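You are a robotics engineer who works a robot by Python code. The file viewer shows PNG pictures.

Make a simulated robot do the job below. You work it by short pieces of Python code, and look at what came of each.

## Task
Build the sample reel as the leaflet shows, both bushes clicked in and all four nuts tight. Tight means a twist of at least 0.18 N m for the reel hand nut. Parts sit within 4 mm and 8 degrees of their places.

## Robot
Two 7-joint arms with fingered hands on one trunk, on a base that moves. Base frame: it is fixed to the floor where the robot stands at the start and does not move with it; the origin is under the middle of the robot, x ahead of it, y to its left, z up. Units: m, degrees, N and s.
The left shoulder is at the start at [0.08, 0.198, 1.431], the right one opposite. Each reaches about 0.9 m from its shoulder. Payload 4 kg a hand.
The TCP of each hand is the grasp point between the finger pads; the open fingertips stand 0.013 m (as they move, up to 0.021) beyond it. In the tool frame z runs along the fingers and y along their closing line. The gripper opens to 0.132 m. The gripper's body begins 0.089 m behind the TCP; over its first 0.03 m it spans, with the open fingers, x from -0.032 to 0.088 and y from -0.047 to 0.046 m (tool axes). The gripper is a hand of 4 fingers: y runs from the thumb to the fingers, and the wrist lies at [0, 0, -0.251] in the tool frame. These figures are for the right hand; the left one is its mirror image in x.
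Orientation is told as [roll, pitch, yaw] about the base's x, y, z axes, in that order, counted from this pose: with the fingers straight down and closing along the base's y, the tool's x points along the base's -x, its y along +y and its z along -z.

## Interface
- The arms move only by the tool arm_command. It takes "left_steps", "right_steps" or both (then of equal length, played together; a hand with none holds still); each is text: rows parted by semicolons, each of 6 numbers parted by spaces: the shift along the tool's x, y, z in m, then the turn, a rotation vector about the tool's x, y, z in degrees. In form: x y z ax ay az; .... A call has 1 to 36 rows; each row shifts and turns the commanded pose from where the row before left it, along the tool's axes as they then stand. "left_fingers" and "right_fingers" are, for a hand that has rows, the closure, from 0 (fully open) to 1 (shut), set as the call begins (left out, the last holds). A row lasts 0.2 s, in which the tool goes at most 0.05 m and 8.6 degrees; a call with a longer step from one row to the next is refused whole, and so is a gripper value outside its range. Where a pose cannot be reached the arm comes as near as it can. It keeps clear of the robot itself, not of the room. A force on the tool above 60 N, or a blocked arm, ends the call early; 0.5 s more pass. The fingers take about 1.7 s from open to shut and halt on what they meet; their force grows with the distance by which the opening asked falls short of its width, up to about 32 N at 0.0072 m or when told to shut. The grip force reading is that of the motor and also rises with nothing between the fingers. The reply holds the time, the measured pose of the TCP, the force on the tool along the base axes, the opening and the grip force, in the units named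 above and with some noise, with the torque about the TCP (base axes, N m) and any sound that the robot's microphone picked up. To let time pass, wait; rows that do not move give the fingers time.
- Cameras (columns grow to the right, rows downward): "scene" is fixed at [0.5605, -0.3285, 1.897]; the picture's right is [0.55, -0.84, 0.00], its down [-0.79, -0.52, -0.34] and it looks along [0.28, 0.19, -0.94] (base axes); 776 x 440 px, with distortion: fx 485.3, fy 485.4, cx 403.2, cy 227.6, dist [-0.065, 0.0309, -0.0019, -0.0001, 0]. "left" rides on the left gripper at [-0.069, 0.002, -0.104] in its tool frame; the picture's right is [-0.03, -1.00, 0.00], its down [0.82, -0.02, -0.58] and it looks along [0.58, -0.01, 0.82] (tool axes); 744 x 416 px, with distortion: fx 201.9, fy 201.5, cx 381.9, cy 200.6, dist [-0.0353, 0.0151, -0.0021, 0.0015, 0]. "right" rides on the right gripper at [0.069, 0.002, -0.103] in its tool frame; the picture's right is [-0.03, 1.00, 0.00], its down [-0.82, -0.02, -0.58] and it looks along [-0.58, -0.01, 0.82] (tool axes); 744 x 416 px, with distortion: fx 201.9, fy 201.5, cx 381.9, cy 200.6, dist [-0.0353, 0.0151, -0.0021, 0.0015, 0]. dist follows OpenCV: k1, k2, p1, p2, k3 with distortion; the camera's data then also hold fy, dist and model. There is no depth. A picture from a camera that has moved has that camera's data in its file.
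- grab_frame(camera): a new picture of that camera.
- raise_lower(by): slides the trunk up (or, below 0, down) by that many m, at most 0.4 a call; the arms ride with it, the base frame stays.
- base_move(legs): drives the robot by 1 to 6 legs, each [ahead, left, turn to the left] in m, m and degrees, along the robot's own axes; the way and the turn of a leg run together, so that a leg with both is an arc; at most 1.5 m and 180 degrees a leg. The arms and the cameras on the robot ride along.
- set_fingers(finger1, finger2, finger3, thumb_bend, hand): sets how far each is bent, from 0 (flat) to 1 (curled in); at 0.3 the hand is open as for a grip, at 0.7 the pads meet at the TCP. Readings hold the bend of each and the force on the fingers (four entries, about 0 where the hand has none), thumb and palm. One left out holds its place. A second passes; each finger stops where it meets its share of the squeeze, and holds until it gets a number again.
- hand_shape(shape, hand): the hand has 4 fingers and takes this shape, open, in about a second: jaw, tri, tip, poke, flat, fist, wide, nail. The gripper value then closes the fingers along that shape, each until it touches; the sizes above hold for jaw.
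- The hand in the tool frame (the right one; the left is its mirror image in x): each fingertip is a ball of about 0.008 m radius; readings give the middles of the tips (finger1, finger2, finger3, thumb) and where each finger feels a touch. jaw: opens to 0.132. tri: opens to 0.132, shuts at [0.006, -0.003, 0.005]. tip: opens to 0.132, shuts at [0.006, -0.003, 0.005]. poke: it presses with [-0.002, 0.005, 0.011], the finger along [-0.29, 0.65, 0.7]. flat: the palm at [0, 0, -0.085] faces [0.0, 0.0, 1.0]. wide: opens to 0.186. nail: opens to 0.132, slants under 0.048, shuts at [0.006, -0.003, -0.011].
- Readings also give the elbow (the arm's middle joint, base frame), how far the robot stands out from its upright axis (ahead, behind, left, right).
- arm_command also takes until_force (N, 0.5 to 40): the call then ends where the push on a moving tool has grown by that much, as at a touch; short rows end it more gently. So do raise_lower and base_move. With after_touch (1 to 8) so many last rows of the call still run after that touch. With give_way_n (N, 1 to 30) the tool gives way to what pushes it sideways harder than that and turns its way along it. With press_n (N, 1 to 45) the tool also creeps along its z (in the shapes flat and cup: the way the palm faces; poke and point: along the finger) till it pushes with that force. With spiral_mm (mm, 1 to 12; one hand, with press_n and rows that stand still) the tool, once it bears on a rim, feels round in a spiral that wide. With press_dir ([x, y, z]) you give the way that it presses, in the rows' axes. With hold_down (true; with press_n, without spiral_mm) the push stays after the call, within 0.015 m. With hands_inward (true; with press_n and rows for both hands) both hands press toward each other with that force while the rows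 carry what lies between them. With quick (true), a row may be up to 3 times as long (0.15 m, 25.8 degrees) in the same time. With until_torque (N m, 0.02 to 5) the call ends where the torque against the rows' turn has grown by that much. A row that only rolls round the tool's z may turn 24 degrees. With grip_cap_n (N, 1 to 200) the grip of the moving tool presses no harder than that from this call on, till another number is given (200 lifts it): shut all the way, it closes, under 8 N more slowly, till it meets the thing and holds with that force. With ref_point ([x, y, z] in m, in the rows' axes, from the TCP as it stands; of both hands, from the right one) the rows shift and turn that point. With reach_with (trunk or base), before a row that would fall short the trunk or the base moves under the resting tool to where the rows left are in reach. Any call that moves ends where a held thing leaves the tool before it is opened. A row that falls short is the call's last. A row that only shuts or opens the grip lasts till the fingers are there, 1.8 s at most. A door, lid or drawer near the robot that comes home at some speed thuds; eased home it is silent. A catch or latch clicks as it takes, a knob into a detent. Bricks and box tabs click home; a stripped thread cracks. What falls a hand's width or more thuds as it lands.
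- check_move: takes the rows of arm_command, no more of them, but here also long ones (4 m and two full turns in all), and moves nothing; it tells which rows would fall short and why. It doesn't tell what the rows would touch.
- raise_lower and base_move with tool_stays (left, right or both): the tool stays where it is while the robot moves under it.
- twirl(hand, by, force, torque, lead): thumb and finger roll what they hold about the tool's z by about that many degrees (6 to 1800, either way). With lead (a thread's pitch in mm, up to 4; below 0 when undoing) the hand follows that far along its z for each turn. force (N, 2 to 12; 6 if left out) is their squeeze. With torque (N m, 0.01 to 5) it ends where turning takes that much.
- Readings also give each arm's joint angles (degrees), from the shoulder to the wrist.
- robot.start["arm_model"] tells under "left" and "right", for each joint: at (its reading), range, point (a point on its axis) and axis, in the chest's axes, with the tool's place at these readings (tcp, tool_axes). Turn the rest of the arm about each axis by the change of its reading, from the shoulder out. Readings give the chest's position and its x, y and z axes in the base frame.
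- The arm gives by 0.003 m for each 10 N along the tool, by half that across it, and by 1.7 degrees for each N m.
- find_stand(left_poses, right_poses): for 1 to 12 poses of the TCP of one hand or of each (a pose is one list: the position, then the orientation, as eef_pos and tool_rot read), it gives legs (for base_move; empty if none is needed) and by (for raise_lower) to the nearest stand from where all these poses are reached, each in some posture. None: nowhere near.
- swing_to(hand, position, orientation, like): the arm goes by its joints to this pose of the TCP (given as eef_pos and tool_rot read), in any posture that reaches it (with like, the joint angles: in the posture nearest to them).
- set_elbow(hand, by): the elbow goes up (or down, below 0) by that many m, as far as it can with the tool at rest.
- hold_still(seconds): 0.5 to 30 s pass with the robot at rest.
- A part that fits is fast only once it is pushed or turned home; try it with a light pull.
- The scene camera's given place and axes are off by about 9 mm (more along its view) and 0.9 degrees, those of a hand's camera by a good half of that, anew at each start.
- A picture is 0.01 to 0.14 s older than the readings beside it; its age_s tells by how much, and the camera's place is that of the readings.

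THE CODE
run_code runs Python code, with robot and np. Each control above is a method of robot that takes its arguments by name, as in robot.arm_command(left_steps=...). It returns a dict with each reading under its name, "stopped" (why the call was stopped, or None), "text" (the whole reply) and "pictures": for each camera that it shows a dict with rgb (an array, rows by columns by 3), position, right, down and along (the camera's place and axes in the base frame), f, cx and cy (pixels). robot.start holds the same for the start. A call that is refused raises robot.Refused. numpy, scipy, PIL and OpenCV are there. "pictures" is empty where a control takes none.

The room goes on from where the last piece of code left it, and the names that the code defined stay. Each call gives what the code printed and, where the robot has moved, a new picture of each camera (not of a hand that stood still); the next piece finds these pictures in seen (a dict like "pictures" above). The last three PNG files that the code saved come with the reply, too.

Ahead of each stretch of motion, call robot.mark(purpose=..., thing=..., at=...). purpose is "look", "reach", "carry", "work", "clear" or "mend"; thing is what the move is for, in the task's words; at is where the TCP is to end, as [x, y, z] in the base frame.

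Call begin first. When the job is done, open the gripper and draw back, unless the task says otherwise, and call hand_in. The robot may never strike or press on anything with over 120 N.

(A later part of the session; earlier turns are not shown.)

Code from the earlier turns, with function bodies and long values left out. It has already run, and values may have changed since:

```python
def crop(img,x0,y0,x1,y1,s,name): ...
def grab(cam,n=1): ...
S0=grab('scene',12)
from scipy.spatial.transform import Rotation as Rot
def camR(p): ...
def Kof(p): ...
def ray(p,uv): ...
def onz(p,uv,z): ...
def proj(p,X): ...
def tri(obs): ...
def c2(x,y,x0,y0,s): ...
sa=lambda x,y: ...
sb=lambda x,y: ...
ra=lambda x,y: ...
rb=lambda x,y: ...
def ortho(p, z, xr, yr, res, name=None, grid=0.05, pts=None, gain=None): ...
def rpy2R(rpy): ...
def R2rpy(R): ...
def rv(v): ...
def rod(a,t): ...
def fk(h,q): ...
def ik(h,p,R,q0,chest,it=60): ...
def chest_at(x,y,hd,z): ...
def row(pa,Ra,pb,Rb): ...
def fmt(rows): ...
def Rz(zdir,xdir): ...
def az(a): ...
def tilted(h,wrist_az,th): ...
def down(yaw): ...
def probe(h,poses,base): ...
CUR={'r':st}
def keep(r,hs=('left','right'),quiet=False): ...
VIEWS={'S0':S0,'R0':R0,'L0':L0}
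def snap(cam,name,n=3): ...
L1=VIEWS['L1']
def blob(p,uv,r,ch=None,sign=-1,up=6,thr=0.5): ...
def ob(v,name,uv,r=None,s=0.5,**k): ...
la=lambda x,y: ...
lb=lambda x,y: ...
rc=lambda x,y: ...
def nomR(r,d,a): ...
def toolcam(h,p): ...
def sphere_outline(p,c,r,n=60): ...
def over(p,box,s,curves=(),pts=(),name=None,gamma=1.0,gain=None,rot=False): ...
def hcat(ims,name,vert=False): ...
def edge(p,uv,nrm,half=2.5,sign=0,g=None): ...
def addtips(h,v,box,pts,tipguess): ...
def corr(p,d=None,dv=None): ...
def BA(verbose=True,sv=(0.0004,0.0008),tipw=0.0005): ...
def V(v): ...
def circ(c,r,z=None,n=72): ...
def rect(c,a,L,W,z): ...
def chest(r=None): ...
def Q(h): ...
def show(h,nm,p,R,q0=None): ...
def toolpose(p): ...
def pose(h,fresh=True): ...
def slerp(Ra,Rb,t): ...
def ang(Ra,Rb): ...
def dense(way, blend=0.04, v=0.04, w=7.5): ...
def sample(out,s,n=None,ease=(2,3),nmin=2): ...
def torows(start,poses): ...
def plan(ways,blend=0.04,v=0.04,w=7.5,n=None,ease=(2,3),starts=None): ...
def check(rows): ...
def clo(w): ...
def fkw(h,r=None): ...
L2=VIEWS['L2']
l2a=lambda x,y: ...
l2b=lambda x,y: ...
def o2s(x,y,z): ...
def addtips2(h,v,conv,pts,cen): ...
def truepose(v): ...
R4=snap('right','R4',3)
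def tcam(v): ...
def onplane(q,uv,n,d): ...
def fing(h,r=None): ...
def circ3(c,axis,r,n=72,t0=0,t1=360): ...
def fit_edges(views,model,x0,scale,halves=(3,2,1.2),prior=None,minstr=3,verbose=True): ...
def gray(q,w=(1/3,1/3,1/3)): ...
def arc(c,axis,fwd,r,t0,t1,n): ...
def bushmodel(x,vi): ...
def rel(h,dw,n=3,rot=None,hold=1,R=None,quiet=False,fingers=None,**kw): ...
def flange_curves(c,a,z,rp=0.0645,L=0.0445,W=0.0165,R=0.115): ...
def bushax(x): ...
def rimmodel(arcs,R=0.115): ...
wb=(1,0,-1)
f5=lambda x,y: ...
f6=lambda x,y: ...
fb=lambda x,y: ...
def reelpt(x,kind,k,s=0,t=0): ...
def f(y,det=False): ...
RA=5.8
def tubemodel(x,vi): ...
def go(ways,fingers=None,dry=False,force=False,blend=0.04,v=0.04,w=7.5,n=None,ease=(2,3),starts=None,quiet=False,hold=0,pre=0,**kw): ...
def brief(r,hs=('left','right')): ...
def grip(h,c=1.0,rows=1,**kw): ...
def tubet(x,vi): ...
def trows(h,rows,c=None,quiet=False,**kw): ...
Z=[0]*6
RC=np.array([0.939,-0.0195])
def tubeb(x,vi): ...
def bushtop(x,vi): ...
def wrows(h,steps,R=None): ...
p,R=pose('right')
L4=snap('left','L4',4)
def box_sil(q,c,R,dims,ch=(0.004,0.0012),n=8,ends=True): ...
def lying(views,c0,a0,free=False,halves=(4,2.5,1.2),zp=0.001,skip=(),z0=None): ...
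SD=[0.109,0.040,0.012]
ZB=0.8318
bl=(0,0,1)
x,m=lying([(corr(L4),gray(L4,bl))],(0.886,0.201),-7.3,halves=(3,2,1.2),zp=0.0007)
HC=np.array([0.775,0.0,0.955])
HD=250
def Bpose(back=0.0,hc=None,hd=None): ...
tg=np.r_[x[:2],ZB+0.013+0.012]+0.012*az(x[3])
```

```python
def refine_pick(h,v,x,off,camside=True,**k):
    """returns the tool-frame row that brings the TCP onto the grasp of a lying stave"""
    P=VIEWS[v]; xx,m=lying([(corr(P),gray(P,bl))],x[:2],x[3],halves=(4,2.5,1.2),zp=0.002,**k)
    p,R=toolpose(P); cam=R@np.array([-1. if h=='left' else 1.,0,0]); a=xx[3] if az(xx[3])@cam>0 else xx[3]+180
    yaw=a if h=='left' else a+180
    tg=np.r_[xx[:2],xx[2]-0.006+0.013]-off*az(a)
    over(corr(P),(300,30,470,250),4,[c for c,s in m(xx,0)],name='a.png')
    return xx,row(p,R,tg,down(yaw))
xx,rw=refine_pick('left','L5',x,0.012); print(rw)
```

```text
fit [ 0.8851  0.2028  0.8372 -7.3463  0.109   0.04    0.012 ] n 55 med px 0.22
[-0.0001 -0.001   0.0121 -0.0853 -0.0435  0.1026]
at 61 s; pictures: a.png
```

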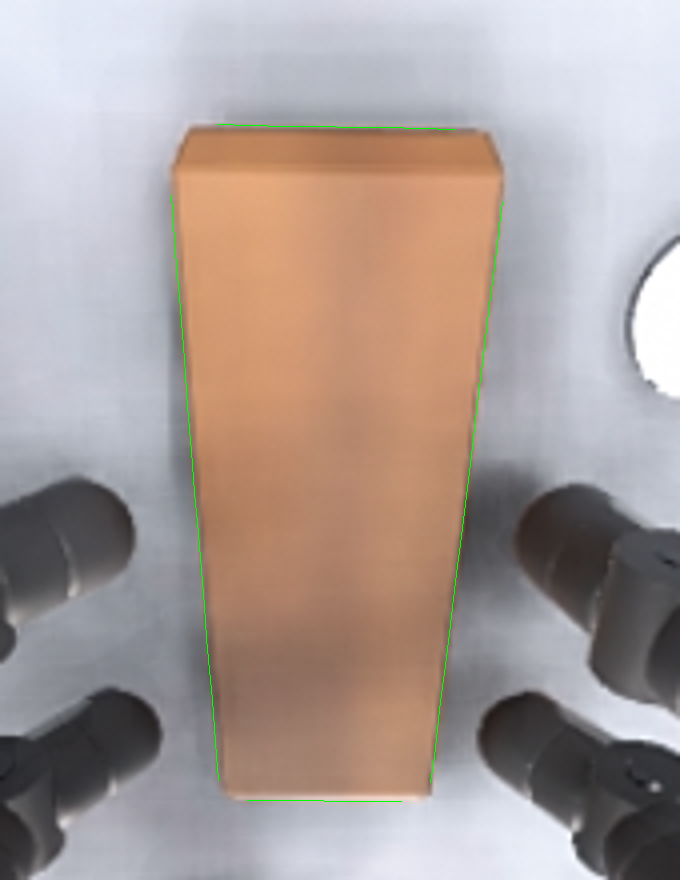

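```python
p0=pose('left')[0]
r=trows('left',[[0,-0.0005,0.005,0,0,0]]*2+[[0,0,0.002,0,0,0]]*3,until_force=2.5); print(pose('left')[0]-p0)
r=trows('left',[Z]*7,c=1.0,grip_cap_n=12)
L6=snap('left','L6',2)
```

```text
t=62.7 stopped: stopped in row 4 (left hand): the force on the tool changed by as much as was asked; the commanded pose now lies on the row's line, as far along as the tool got
  L [0.8983, 0.2001, 0.8472] [0.0, 0.1, 172.7] F [0.6, -0.4, 0.0] M [-0.01, -0.01, -0.02] w 0.0543 g 0.1 q [6.4, 30.7, -1.1, 57.6, 146.8, 105.2, 38.2] chest z 1.4238
  * stopped in row 4 (left hand) : the force on the tool changed by as much as was asked; the commanded pose now lies on the row's line, as far along as the tool got
[ 0.0007  0.0018 -0.0101]
t=65.0 stopped: None
  L [0.8982, 0.2001, 0.8472] [0.0, 0.1, 172.7] F [-0.1, -0.1, 0.2] M [-0.02, -0.01, -0.02] w 0.0358 g 12.2 q [6.4, 30.6, -1.1, 57.6, 146.8, 105.1, 38.2] chest z 1.4238
  * left_mean force : [0.09, -0.14, 0.04]
  * left_touch : [[-0.0173, 0.0206, 0.005], [0.0187, 0.02, 0.0048], [0.0178, -0.0204, 0.0053], [-0.0184, -0.0204, 0.0051]]
  tips [[-0.0179, 0.0249, 0.0054], [0.018, 0.0248, 0.0053], [0.0181, -0.025, 0.0052], [-0.0181, -0.0247, 0.0058]] bend [0.6, 0.6, 0.6, 0.59] ff [10.6, 10.5, 10.2, 0.1, 10.8, 0.0]
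at 65 s; pictures: scene, left
```

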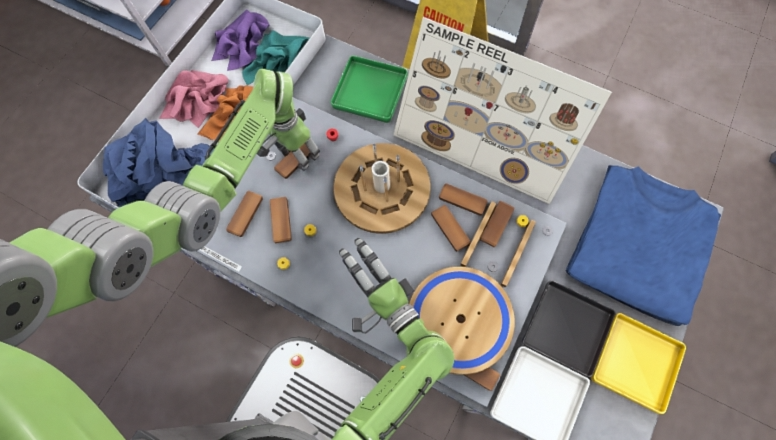

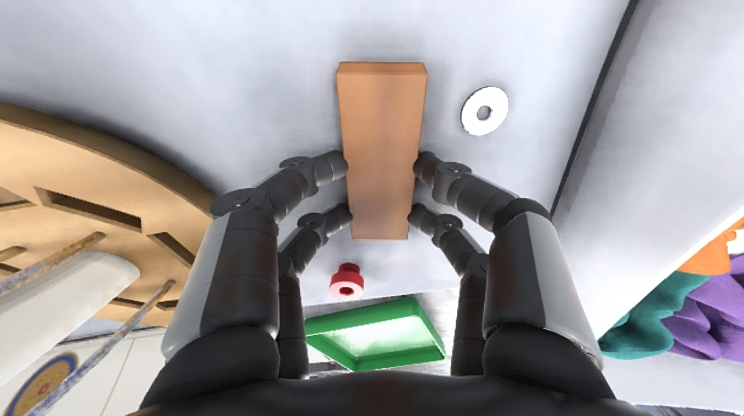

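```python
def inhand(v,c0,R0,prior=(.003,.003,.003,2,2,2),halves=(4,2.5,1.2),w=(0,0,1),skip=(),seg=None,show=None,ends=True):
    """6-dof fit of a stave in the tool frame of view v"""
    qt=tcam(v); P=VIEWS[v]
    def m(x,vi):
        R=rv(x[3:])@R0; cs=[]
        for k,c in box_sil(qt,x[:3],R,SD,ends=ends):
            if k in skip or k[:2] in skip: continue
            if seg is not None and k[0]=='long': c=c[seg]
            cs.append((c,0))
        return cs
    x=fit_edges([(qt,gray(P,w))],m,np.r_[c0,0,0,0],[.001]*3+[1]*3,halves=halves,prior=prior)
    if show: over(qt,show[0],show[1],[c for c,s in m(x,0)],name=show[2])
    return x[:3],rv(x[3:])@R0
cA,RA_=inhand('L6',[-0.012,0,0.007],np.eye(3))
def Apose(cA,hc=None,hd=None):
    hc=HC if hc is None else hc; hd=HD if hd is None else hd
    R=down(hd); return hc-R@cA,R
p,R=pose('left'); pa,Ra=Apose(cA)
robot.mark(purpose='carry',thing='the first stave, to the right hand',at=list(map(float,pa)))
r=go({'left':[(p+[0,0,0.06],R),((0.81,0.10,pa[2]),down(235)),(pa,Ra)]},blend=0.05,ease=(3,4),hold=1); fing('left')
L7=snap('left','L7',3); R22=snap('right','R22',4)
cA,RA_=inhand('L7',cA,np.eye(3),show=((300,0,470,260),3.5,'a.png'))
crop(R22['rgb'],300,100,470,260,7,'b.png')
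```

```text
fit [-0.0122  0.0001  0.0083  1.997  -1.0565 -0.1448] n 54 med px 0.17
t=68.8 stopped: None
  L [0.7786, 0.0099, 0.9627] [-0.1, -0.1, -110.4] F [0.3, -0.1, -0.6] M [0.03, 0.0, -0.01] w 0.0358 g 11.6 q [-18.6, 3.3, 14.3, 98.3, 112.7, 156.6, 106.0] chest z 1.4306
  * left_touch : [[-0.0181, 0.0193, 0.0048], [0.0181, 0.0196, 0.0054], [0.018, -0.0196, 0.0051], [-0.0177, -0.0197, 0.0051]]
    left rows 17 at [0.7775 0.0101 0.9621] miss mm [-1.7 -1.4 -1.2] deg [-0.19  0.17 -0.14] reading-cam [ 1.1 -0.2  0.6]
  tips [[-0.0179, 0.0249, 0.0054], [0.018, 0.0248, 0.0053], [0.0181, -0.025, 0.0052], [-0.0181, -0.0247, 0.0058]] bend [0.6, 0.6, 0.6, 0.59] ff [10.6, 10.5, 10.3, 0.0, 10.8, 0.0]
fit [-0.0123  0.0001  0.0086  0.2415  0.4371 -0.0659] n 54 med px 0.09
at 69 s; pictures: scene, left, a.png, b.png
```

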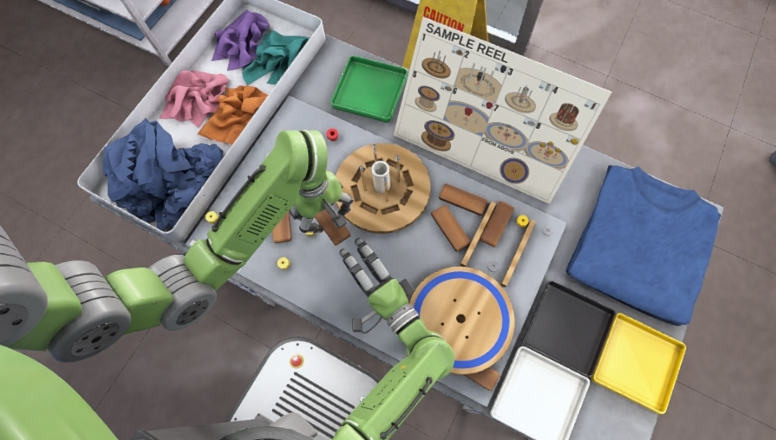

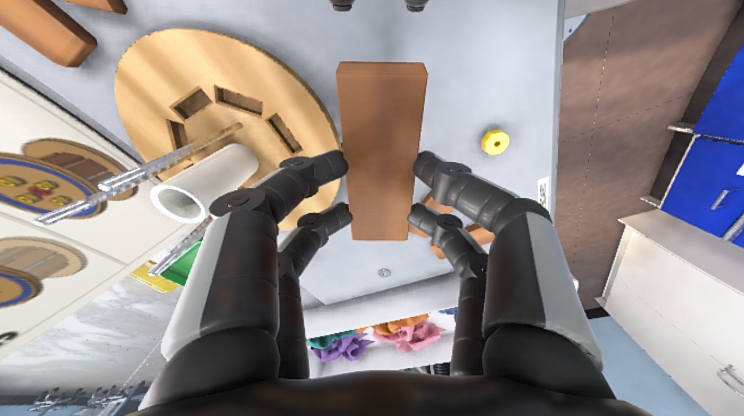

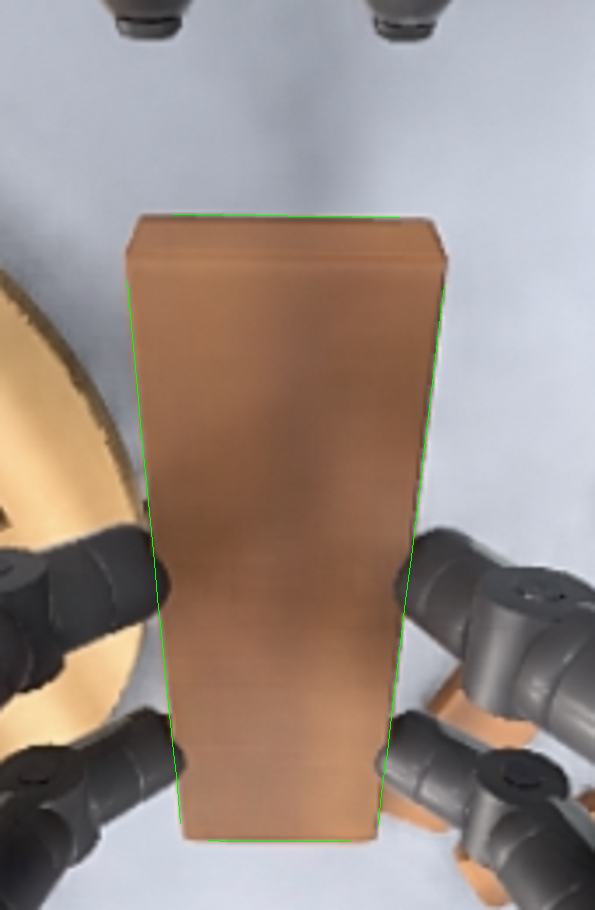

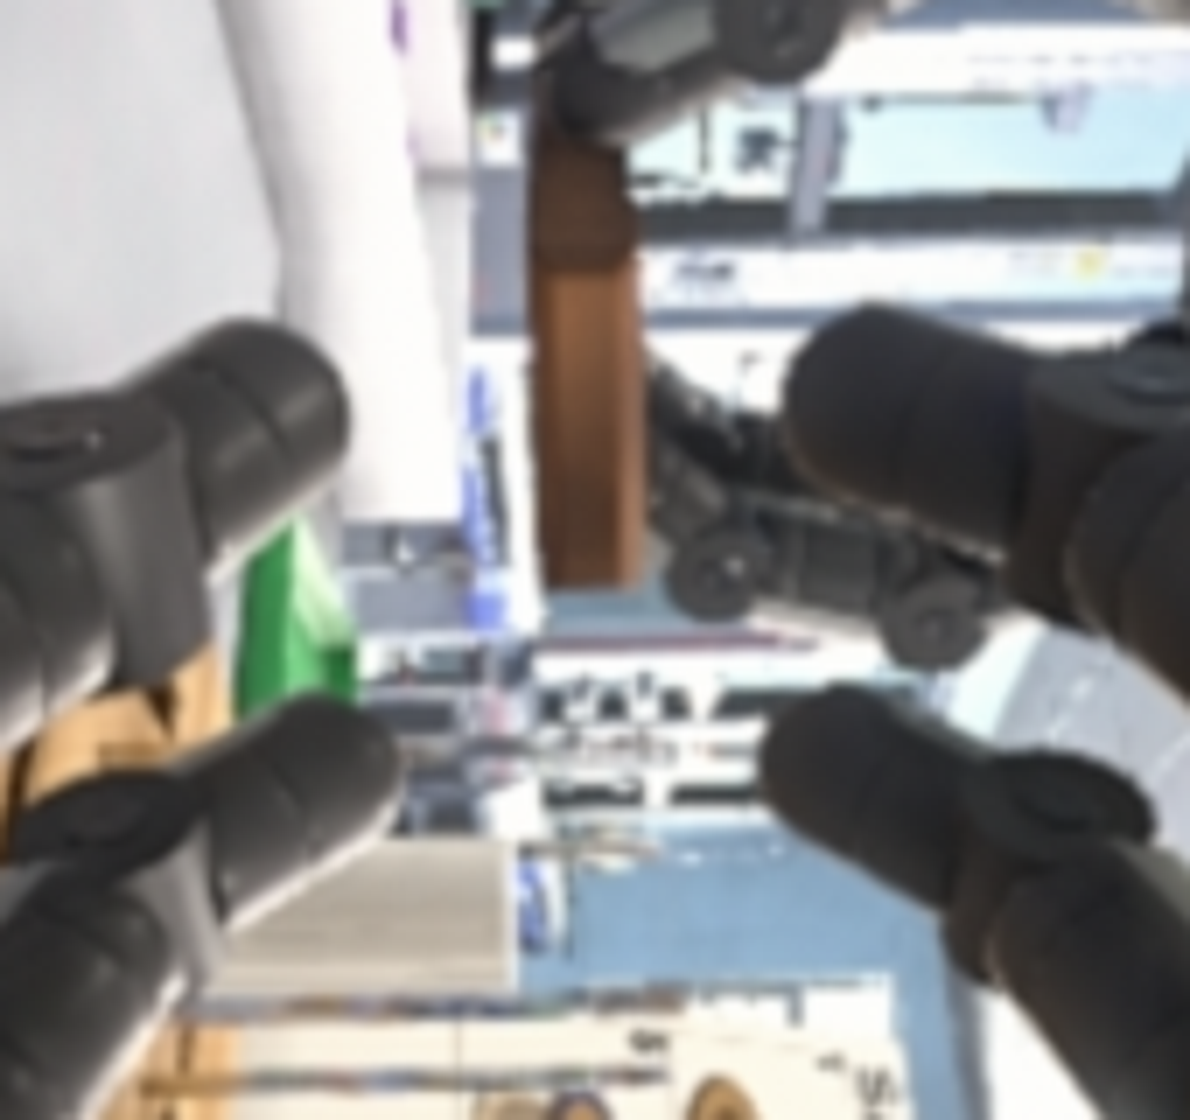

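```python
pL,RL=toolpose(L7); pR,RR=toolpose(R22)
cw=pL+RL@cA; Rw=RL@RA_
tipsB=pR+np.array(CUR['r']['right_fingertips'])@RR.T
q=corr(L7)
i1=over(q,(320,0,440,80),8,[sphere_outline(q,t,0.008) for t in tipsB[:2]])
q=corr(R22)
def stave_wire(c,R,ch=(0.004,0.002)):
    L,W,T=SD; cs=[]
    for sl in(1,-1):
        for l,w,t in((L/2,W/2-ch[1],T/2-ch[1]),(L/2-ch[0],W/2,T/2)):
            cs.append(c+np.array([[sl*l,a*w,b*t] for a,b in((1,1),(1,-1),(-1,-1),(-1,1),(1,1))])@R.T)
    for a in(1,-1):
        for b in (1,-1): cs.append(c+np.linspace([-L/2+ch[0],a*W/2,b*T/2],[L/2-ch[0],a*W/2,b*T/2],6)@R.T)
    return cs
i2=over(q,(355,100,415,200),8,stave_wire(cw,Rw))
hcat([i1,i2],'a.png'); print('stave in B frame',RR.T@(cw-pR), np.round(RR.T@Rw,3))
```

```text
stave in B frame [ 0.0015 -0.0005  0.0918] [[-0.001 -1.     0.004]
 [ 0.001 -0.004 -1.   ]
 [ 1.    -0.001  0.001]]
at 69 s; pictures: a.png
```

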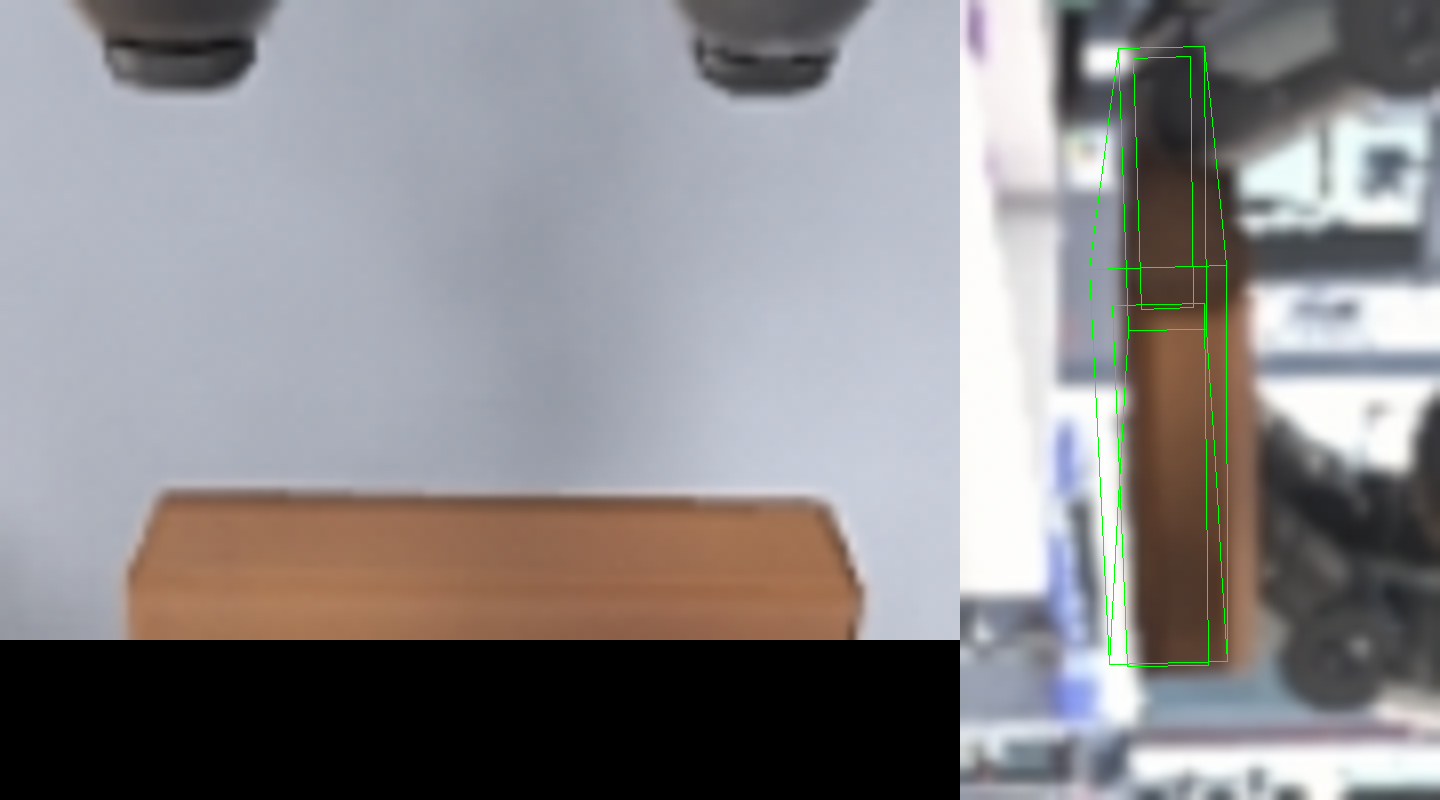

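```python
qa=tcam('L7'); f8=lambda x,y:c2(x,y,320,0,8)
for zz in (0.036,0.040):
    a=onz(qa,f8(180,65),zz); b=onz(qa,f8(765,68),zz); print(zz,a,b,(a+b)/2,np.linalg.norm(a-b))
def edgeon(v,c0,R0,halves=(4,2.5,1.2),show=None):
    """stave end seen by the receiving hand: fit y and (weakly) x,z"""
    qt=tcam(v); P=VIEWS[v]; L,W,T=SD
    sl=-1 if (R0[:,0][2]>0) else 1; o=R0.T@(qt['position']-c0); sw=np.sign(o[1])
    def m(x,vi):
        cs=[x[:3]+np.linspace([sl*(L/2-0.004),-sw*0.016,t*T/2],[sl*(L/2-0.004),sw*0.018,t*T/2],12)@R0.T for t in(1,-1)]
        cs+=[x[:3]+np.linspace([sl*(L/2-0.004),-sw*W/2,-0.003],[sl*(L/2-0.004),-sw*W/2,0.003],5)@R0.T]
        return [(c,0) for c in cs]
    x=fit_edges([(qt,gray(P,(0,0.3,0.7)))],m,c0,[.001]*3,halves=halves,prior=[.002,.01,.002])
    if show: over(qt,show[0],show[1],stave_wire(x,R0),name=show[2])
    return x
RB0=RR.T@Rw
cB=edgeon('R22',RR.T@(cw-pR)+[0,0.002,0],RB0,halves=(2.5,1.2),show=((355,100,415,200),8,'a.png'))
```

```text
0.036 [-0.0882  0.0199  0.036 ] [-0.0886 -0.0164  0.036 ] [-0.0884  0.0018  0.036 ] 0.03623935960569458
0.04 [-0.0888  0.0204  0.04  ] [-0.0892 -0.0169  0.04  ] [-0.089   0.0018  0.04  ] 0.03730780379529575
fit [0.0021 0.0022 0.0885] n 32 med px 0.13
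at 69 s; pictures: a.png
```

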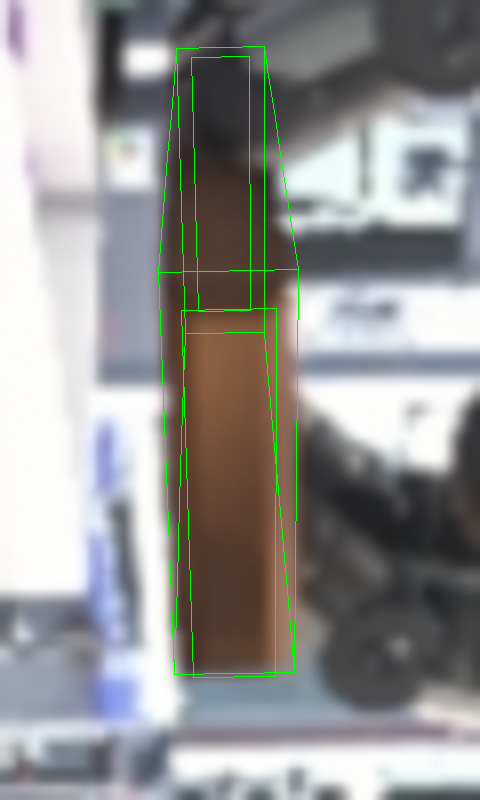

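```python
def slide(h,d,n=5,hold=1,**k):
    w=np.array([0.6]+[1]*(n-3)+[0.7,0.3]); w=w/w.sum(); d=np.array(d,float)
    lat=np.zeros(n); lat[:2]=0.5
    return trows(h,[[d[0]*l,d[1]*l,d[2]*a,0,0,0] for a,l in zip(w,lat)]+[Z]*hold,**k)
robot.mark(purpose='reach',thing="the first stave's end",at=list(map(float,Bpose()[0])))
r=slide('right',[0.0017,0.0022,0.0425])
L8=snap('left','L8',2); R23=snap('right','R23',3)
cB=edgeon('R23',np.array([0,0,0.047]),RB0,halves=(3,2,1.2))
hcat([over(tcam('L8'),(320,0,440,120),7,gamma=0.7),over(tcam('R23'),(330,110,430,240),6.5,stave_wire(cB,RB0))],'a.png');
```

```text
t=70.2 stopped: None
  R [0.7584, -0.0469, 0.9554] [90.0, 0.1, -20.0] F [-0.2, 0.0, 0.2] M [0.0, 0.02, -0.01] w 0.0339 g 0.1 q [2.6, -19.3, 13.6, 74.2, 122.3, -82.2, -89.6] chest z 1.4306
fit [-0.0014  0.0004  0.0477] n 31 med px 0.20
at 70 s; pictures: scene, right, a.png
```

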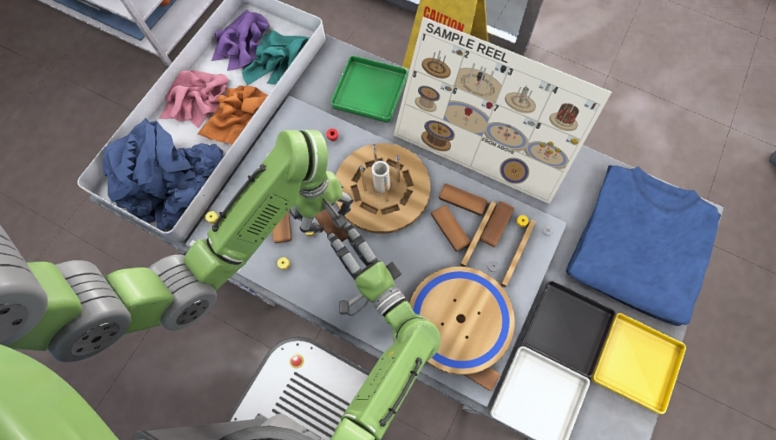

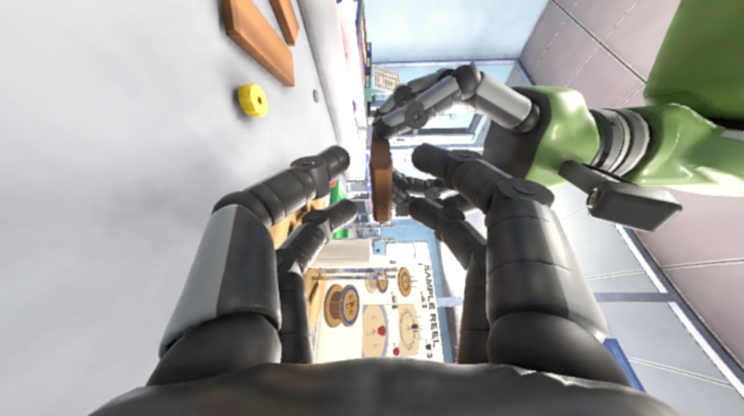

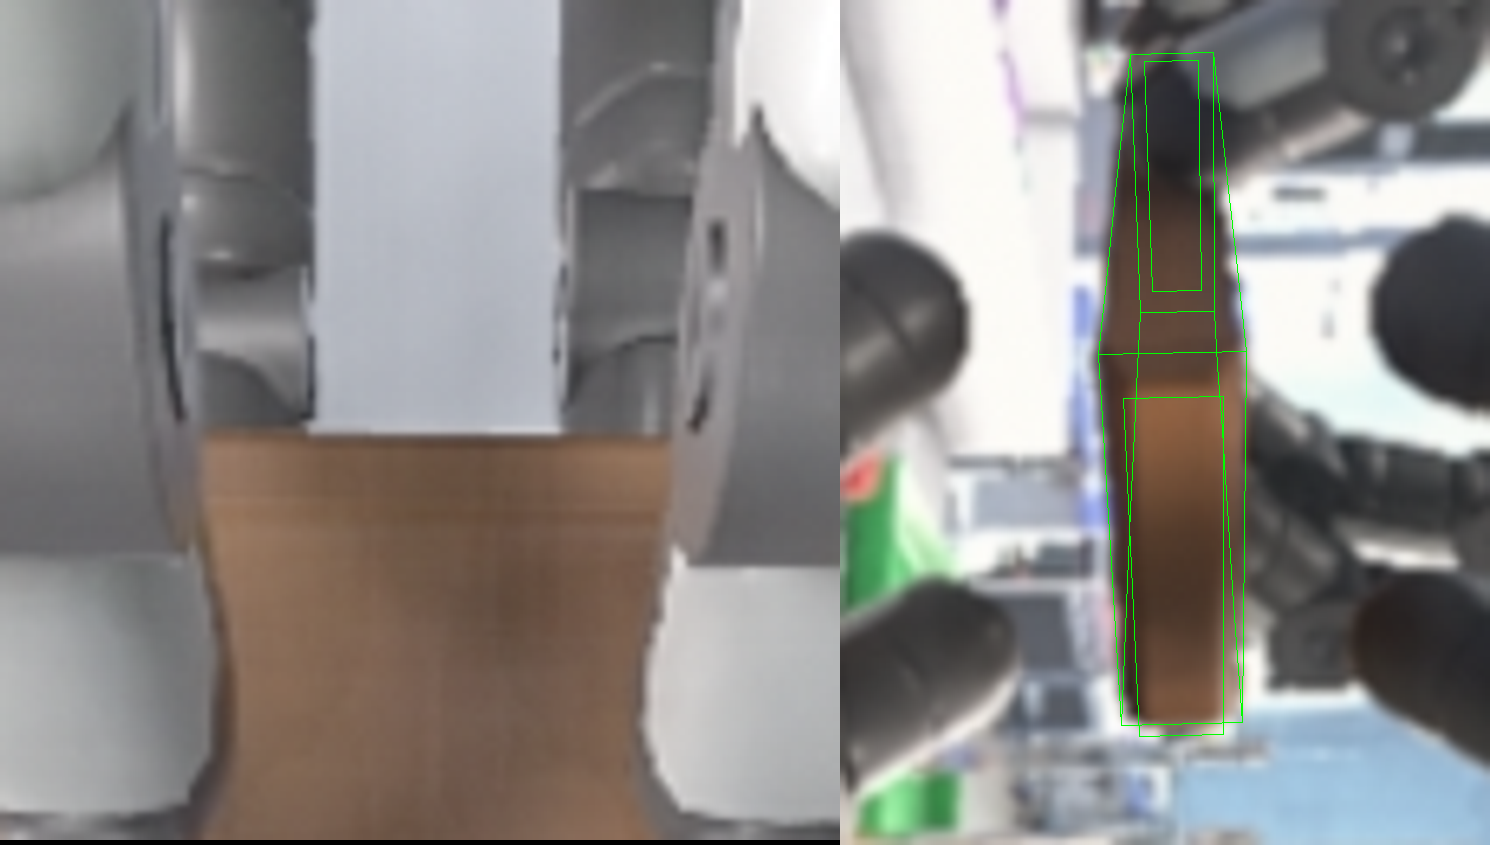

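```python
r=trows('right',[Z]*6,c=1.0,grip_cap_n=12)
print(r['left_contact_force'])
```

```text
t=72.3 stopped: None
  R [0.7585, -0.0466, 0.9554] [90.0, 0.1, -20.0] F [-0.5, 1.2, -0.1] M [0.0, 0.0, -0.01] w 0.0084 g 11.7 q [2.5, -19.3, 13.6, 74.2, 122.2, -82.1, -89.6] chest z 1.4306
  * right_mean force : [0.07, 0.28, -0.22]
  * right_touch : [[0.0179, 0.0057, 0.0053], [-0.0182, 0.0055, 0.0054], [-0.0177, -0.0063, 0.0049], [0.0188, -0.006, 0.0053]]
  tips [[0.0178, 0.0103, 0.005], [-0.0176, 0.0121, 0.005], [-0.0175, -0.0117, 0.0044], [0.0179, -0.011, 0.0051]] bend [0.68, 0.68, 0.68, 0.67] ff [10.9, 10.4, 11.0, 0.0, 10.7, 0.0]
[-1.0, -0.8, 0.3]
at 72 s; pictures: scene, right
```

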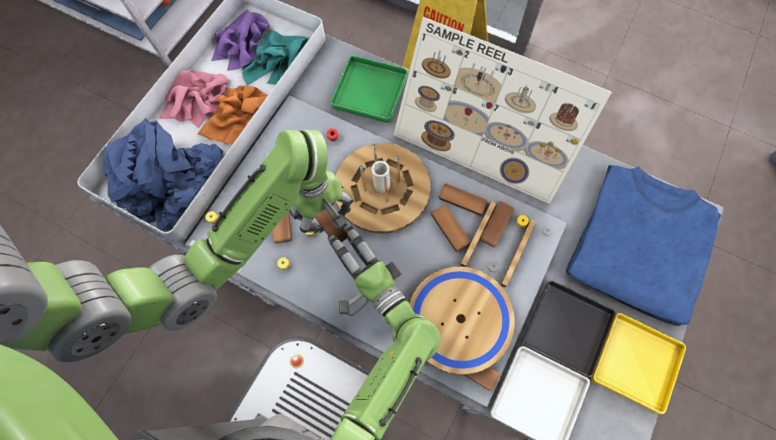

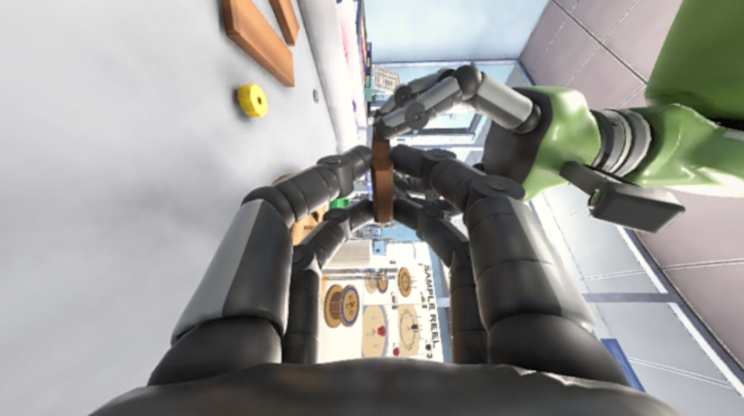

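```python
def go2(spec,fingers=None,hold=1,dry=False,force=False,quiet=False,**kw):
    """spec: hand -> dict(way=..., delay=0, and plan options); each hand keeps its own pace"""
    rows={}
    for h,s in spec.items():
        s=dict(s); way=s.pop('way'); d=s.pop('delay',0); st0=s.pop('start',None)
        rows[h]=[np.zeros(6)]*d+plan({h:way},starts={h:st0} if st0 else None,**s)[h]
    N=max(len(r) for r in rows.values())+hold
    rows={h:r+[np.zeros(6)]*(N-len(r)) for h,r in rows.items()}
    if N>36: raise Exception('too many rows %d'%N)
    t=check(rows)
    if dry or ('fall short' in t and not force):
        print('rows',N,t)
        if not dry: raise Exception('not run')
        return rows
    a={h+'_steps':fmt(r) for h,r in rows.items()}
    for h,c in (fingers or {}).items(): a[h+'_fingers']=c
    r=keep(robot.arm_command(**a,**kw),hs=tuple(spec),quiet=quiet)
    for h in spec:
        p,R=pose(h); tp,tR=spec[h]['way'][-1]
        if not quiet: print('   ',h,'rows',N,'at',p,'miss mm',np.round((p-tp)*1000,1),'deg',np.round(np.degrees(Rot.from_matrix(R@tR.T).as_rotvec()),2))
    return r
ZF=0.8478; RP=0.0643
def pocket(k,c=None,a=None):
    c=RC if c is None else c; a=RA if a is None else a
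    return np.r_[c[:2],0]+RP*az(a+45*k), a+45*k
STV={'S2':(np.array([0.7059,0.2136]),10.98),'S3':(np.array([0.7400,0.1337]),42.9)}
def hoverA(h,c,top_az,off=0.012,dz=0.013):
    return np.r_[c[:2],ZB+0.013+dz]-off*az(top_az),down(top_az if h=='left' else top_az+180)
pl,Rl=pose('left'); pr,Rr=pose('right')
pk,ak=pocket(1); Rk=down(ak-90); hv=hoverA('left',STV['S3'][0],222.9)
spec={'left':dict(way=[(pl+[0,0,0.03],Rl),(np.r_[hv[0][:2],0.975],hv[1]),hv],delay=2,blend=[0.015,0.06],ease=(2,3)),
      'right':dict(way=[((0.79,-0.04,1.05),slerp(Rr,Rk,0.6)),((0.88,-0.005,1.088),Rk),(pk+[0,0,1.088],Rk),(pk+[0,0,ZF+0.1015+0.013],Rk)],delay=7,blend=[0.05,0.04,0.022],ease=(2,4))}
robot.mark(purpose='carry',thing='the first stave, to its pocket',at=list(map(float,pk+[0,0,ZF+0.0915])))
r=go2(spec,fingers={'left':clo(0.054)}); fing('right')
R24=snap('right','R24',4); L9=snap('left','L9',3)
```

```text
rows 29 right hand would fall short: row 25, 26, 27 (row 25: the arm is stretched; short by 0.02 m and 0.0 degrees; the last pose is in reach with the trunk moved by -0.1 m; with reach_with the robot looks for a place from which the rows are in reach)
Traceback (most recent call last):
  File "code59", line 35, in <module>
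    r=go2(spec,fingers={'left':clo(0.054)}); fing('right')
  File "code59", line 14, in go2
    if not dry: raise Exception('not run')
                ^^^^^^^^^^^^^^^^^^^^^^^^^^
Exception: not run
at 72 s; pictures: scene
```

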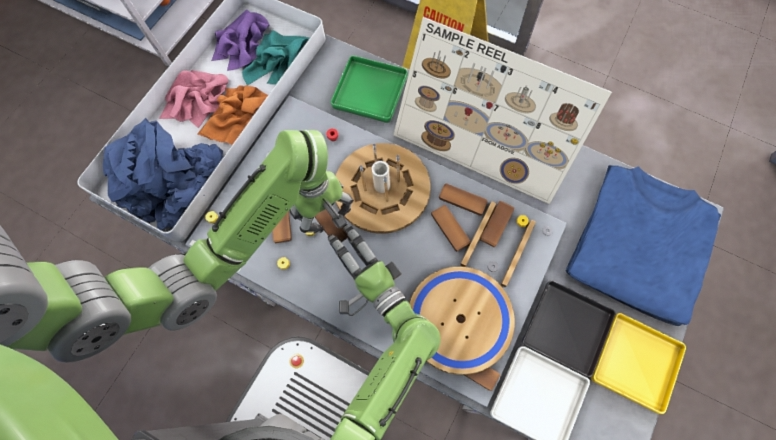

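```python
pk,ak=pocket(5); Rk=down(ak+90)
spec['right']=dict(way=[((0.80,-0.08,0.995),slerp(Rr,Rk,0.6)),(pk+0.02*az(ak)+[0,0,1.005],Rk),(pk+[0,0,0.995],Rk),(pk+[0,0,ZF+0.1015+0.013],Rk)],delay=7,blend=[0.05,0.02,0.01],ease=(2,4))
robot.mark(purpose='carry',thing='the first stave, to its pocket',at=list(map(float,pk+[0,0,ZF+0.0915])))
r=go2(spec,fingers={'left':clo(0.054)}); fing('right')
R24=snap('right','R24',4); L9=snap('left','L9',3)
```

```text
t=78.5 stopped: None
  L [0.7486, 0.1444, 0.8608] [0.0, 0.2, -137.1] F [0.1, 1.0, -0.5] M [0.01, 0.03, 0.0] w 0.0539 g 0.1 q [2.1, -11.0, 22.9, 85.0, 139.5, 119.2, 85.6] chest z 1.433
  R [0.9003, -0.0665, 0.9599] [0.0, -0.3, -39.3] F [0.2, -0.1, 0.4] M [0.04, 0.0, 0.0] w 0.0084 g 12.0 q [-21.2, 16.1, 39.1, 43.1, 41.6, -121.4, 17.0] chest z 1.433
  * right_touch : [[0.0172, 0.0052, 0.0049], [-0.0185, 0.0064, 0.0047], [-0.0181, -0.0065, 0.0046], [0.0176, -0.0057, 0.0054]]
    left rows 25 at [0.7487 0.1438 0.8572] miss mm [-0.1  1.9 -0.6] deg [ 0.01 -0.14  0.19]
    right rows 25 at [ 0.899  -0.0672  0.9626] miss mm [0.7 2.1 0.3] deg [-0.23 -0.14 -0.14]
  tips [[0.0178, 0.0103, 0.005], [-0.0176, 0.0121, 0.005], [-0.0175, -0.0117, 0.0044], [0.0179, -0.011, 0.0051]] bend [0.68, 0.68, 0.68, 0.67] ff [10.8, 10.6, 10.7, 0.0, 10.5, 0.0]
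at 78 s; pictures: scene, right, left
```

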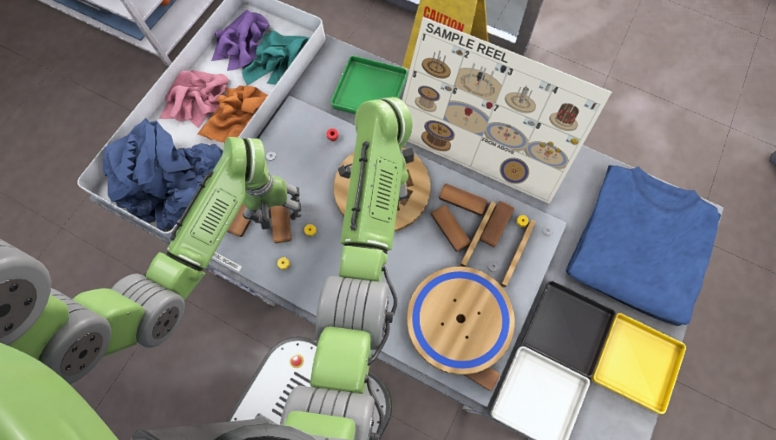

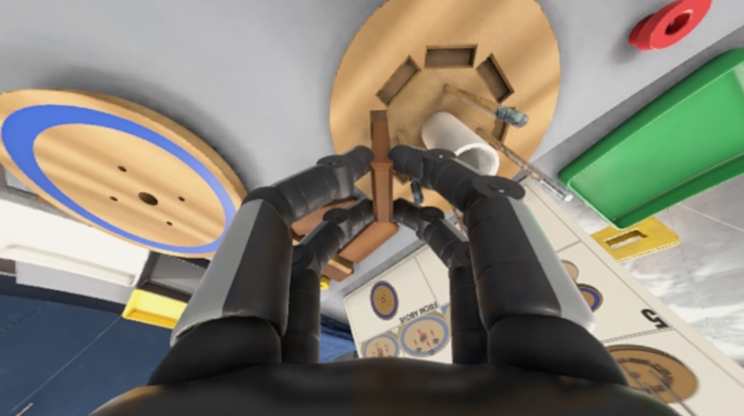

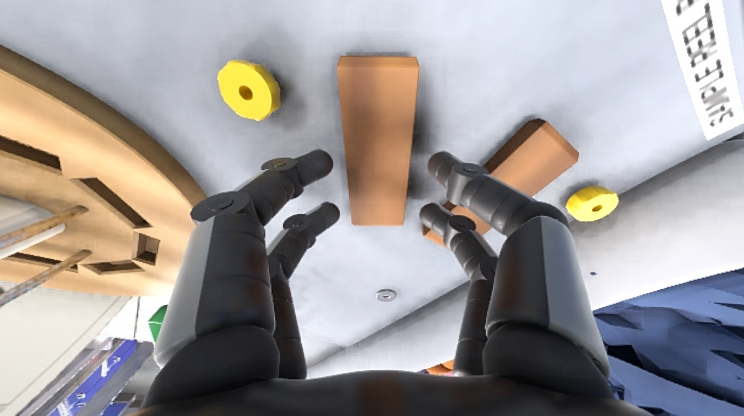

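```python
def auto_rim(P,q,c=None,z=None,R=0.115,w=(1,0,-1),verbose=True,zp=0.002,excl=()):
    """fit the base flange's upper rim where it is a free outline against the board"""
    c=RC if c is None else c; z=ZF if z is None else z; g=gray(P,w); A=np.arange(0,360,2.5); ok=[]
    for a in A:
        n=az(a); X=np.r_[c[:2],z]+R*n
        if any(lo<=a<=hi or lo<=a-360<=hi for lo,hi in excl): continue
        if (q['position']-X)@n>0: continue
        ui=proj(q,X-0.006*n); uo=proj(q,X+0.006*n)
        if not all(3<u[0]<g.shape[1]-4 and 3<u[1]<g.shape[0]-4 for u in (ui,uo)) or ((X-q['position'])@q['along'])<0.03: continue
        ci=P['rgb'][int(round(ui[1])),int(round(ui[0]))]; co=P['rgb'][int(round(uo[1])),int(round(uo[0]))]
        if ci[0]-ci[2]>40 and ci[1]/ci[0]>0.72 and abs(co[0]-co[2])<18 and co.mean()>95: ok.append(a)
    ok=np.array(ok); runs=np.split(ok,np.where(np.diff(ok)>3)[0]+1); arcs=[(r_[1],r_[-2]) for r_ in runs if len(r_)>5]
    if verbose: print('arcs',arcs)
    return fit_edges([(q,g)],rimmodel([arcs]),[c[0],c[1],z,R],[.001]*4,prior=[.01,.01,zp,1e-5],verbose=verbose)
q=corr(R24); xf=auto_rim(R24,q)
p,R=toolpose(R24); c0=np.array([0,0,0.047]); 
over(q,(325,20,525,180),7,flange_curves(xf[:2],RA,xf[2],L=0.0438)+stave_wire(p+R@c0,R@RB0),name='a.png')
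over(q,(355,95,410,175),14,name='b.png',gamma=0.7);
```

```text
arcs [(np.float64(35.0), np.float64(100.0)), (np.float64(177.5), np.float64(237.5))]
fit [ 0.938  -0.0195  0.8479  0.115 ] n 45 med px 0.08
at 78 s; pictures: a.png, b.png
```

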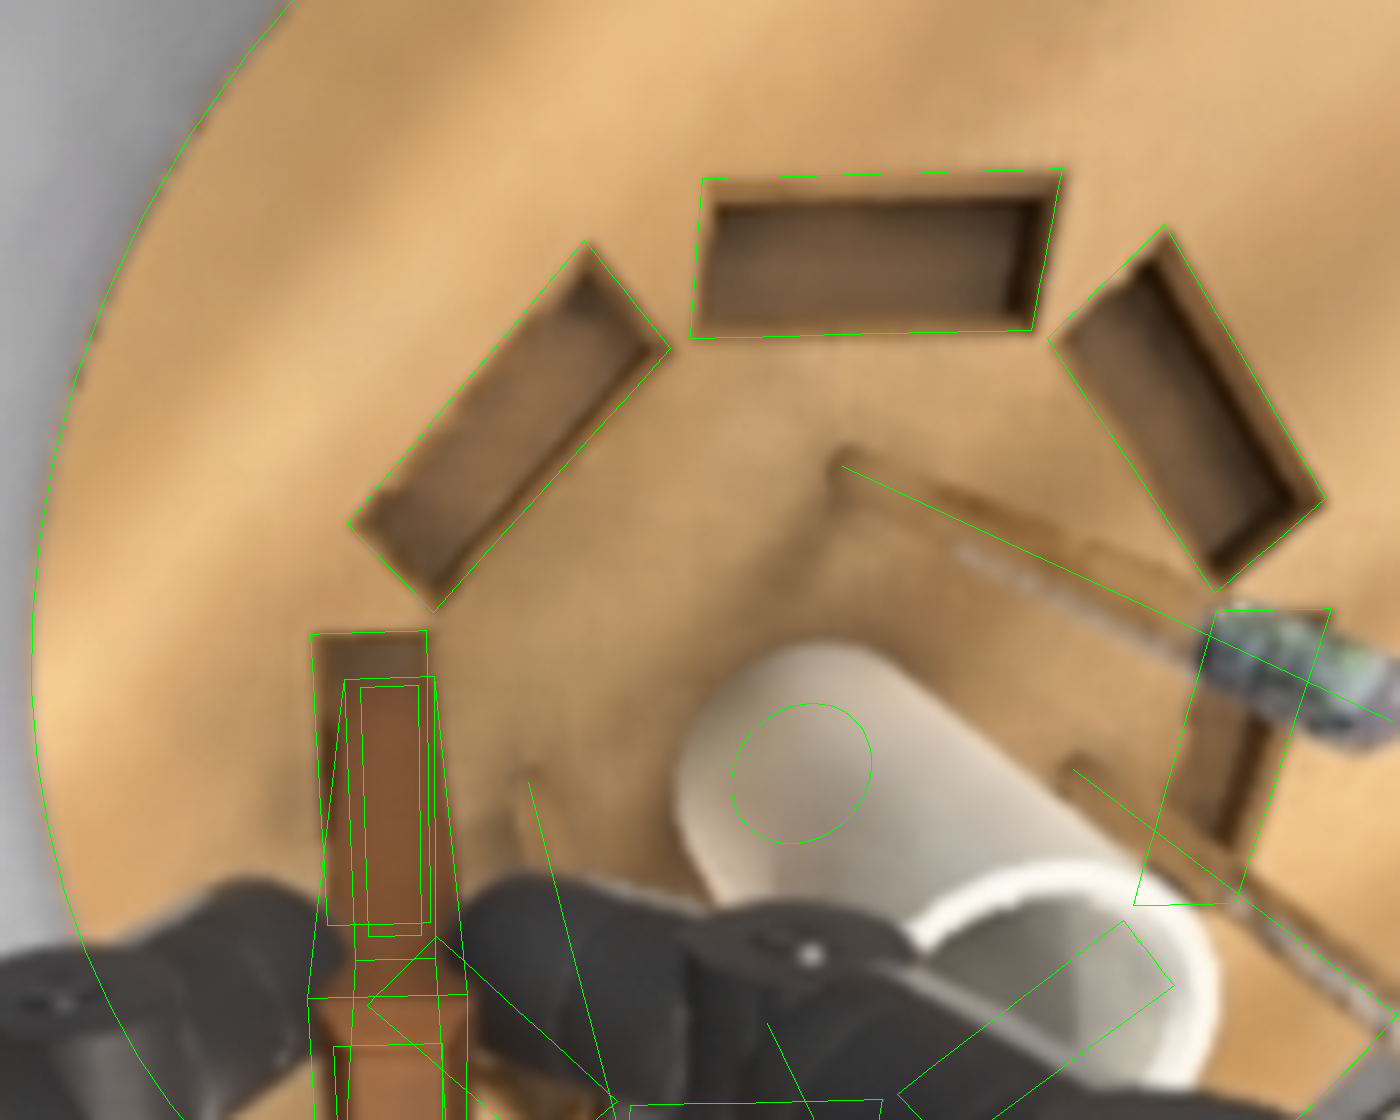

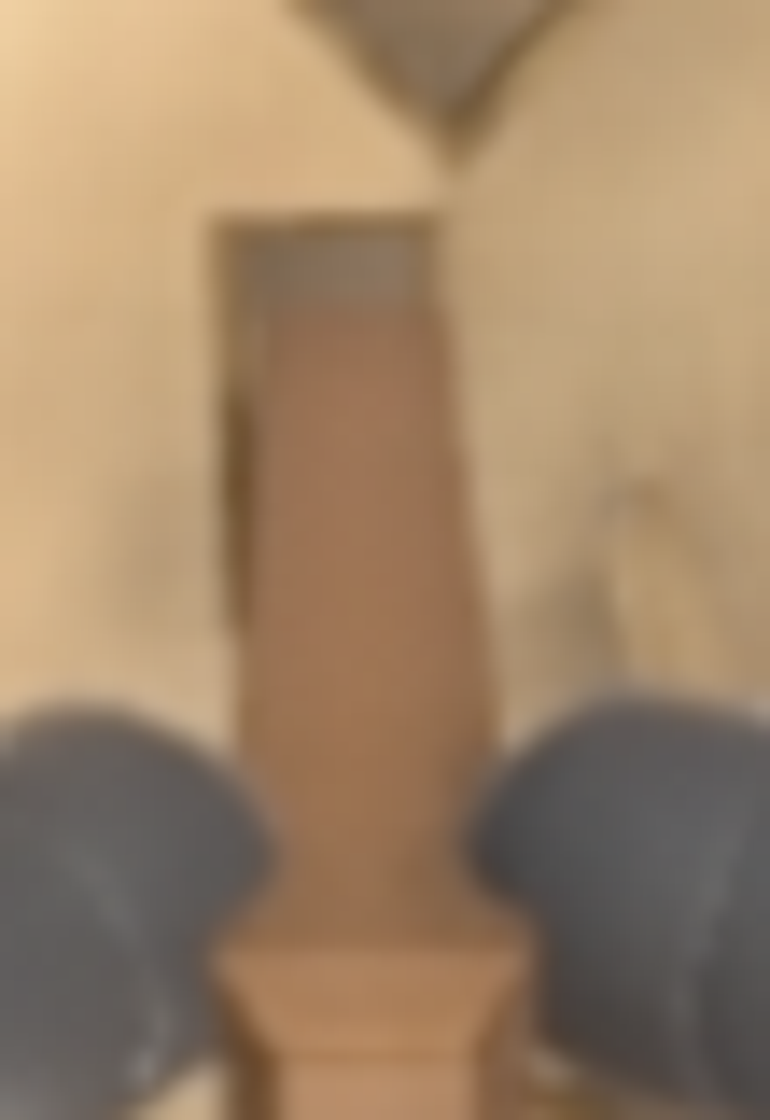

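```python
def foot(v,xoff=0.0,zc=0.047,show=None):
    P=VIEWS[v]; h=P['cam']; qt=tcam(v); s=1 if h=='right' else -1; L,W,T=SD
    g=(400*P['rgb'][...,1]/np.maximum(P['rgb'][...,0],1)).astype(np.float32)
    top=np.array([xoff,0,0.005]); zf=zc+L/2-0.004
    def m(x,vi):
        f=np.array([x[0],x[1],zf]); at=lambda t:f+(top-f)*t
        cs=[np.array([at(t)+[s*W/2,k*T/2,0] for t in np.linspace(0.06,0.42,12)]) for k in(1,-1)]
        cs.append(f+np.linspace([s*W/2,-0.0035,0],[s*W/2,0.0035,0],6)); return [(c,0) for c in cs]
    x=fit_edges([(qt,g)],m,[xoff,0],[.001]*2,halves=(4,2.5,1.5),prior=[.01,.01],minstr=2)
    if show:
        u=proj(qt,[xoff+s*0.02,0,0.07]); over(qt,(u[0]-35,u[1]-35,u[0]+35,u[1]+55),9,[c for c,s_ in m(x,0)],name=show,gamma=0.7)
    return np.array([x[0],x[1],zc+L/2])
def seat_plan(v,k,xoff=0.0,show='a.png',**kw):
    P=VIEWS[v]; xf=auto_rim(P,corr(P),**kw); F=foot(v,xoff,show=show); p,R=toolpose(P); pk,ak=pocket(k,xf[:2])
    d=pk+[0,0,xf[2]]-(p+R@F); yaw=R2rpy(R)[2]; dy=(ak+90-yaw+90)%180-90
    print('foot in tool',F,'to pocket mouth',d,'dyaw %.2f'%dy); return d,dy,xf
d,dy,xf=seat_plan('R24',5)
```

```text
arcs [(np.float64(35.0), np.float64(100.0)), (np.float64(177.5), np.float64(237.5))]
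fit [ 0.938  -0.0195  0.8479  0.115 ] n 45 med px 0.08
fit [0.0002 0.    ] n 32 med px 0.14
foot in tool [0.0002 0.     0.1015] to pocket mouth [-0.0017 -0.0019 -0.0133] dyaw 0.14
at 78 s; pictures: a.png
```

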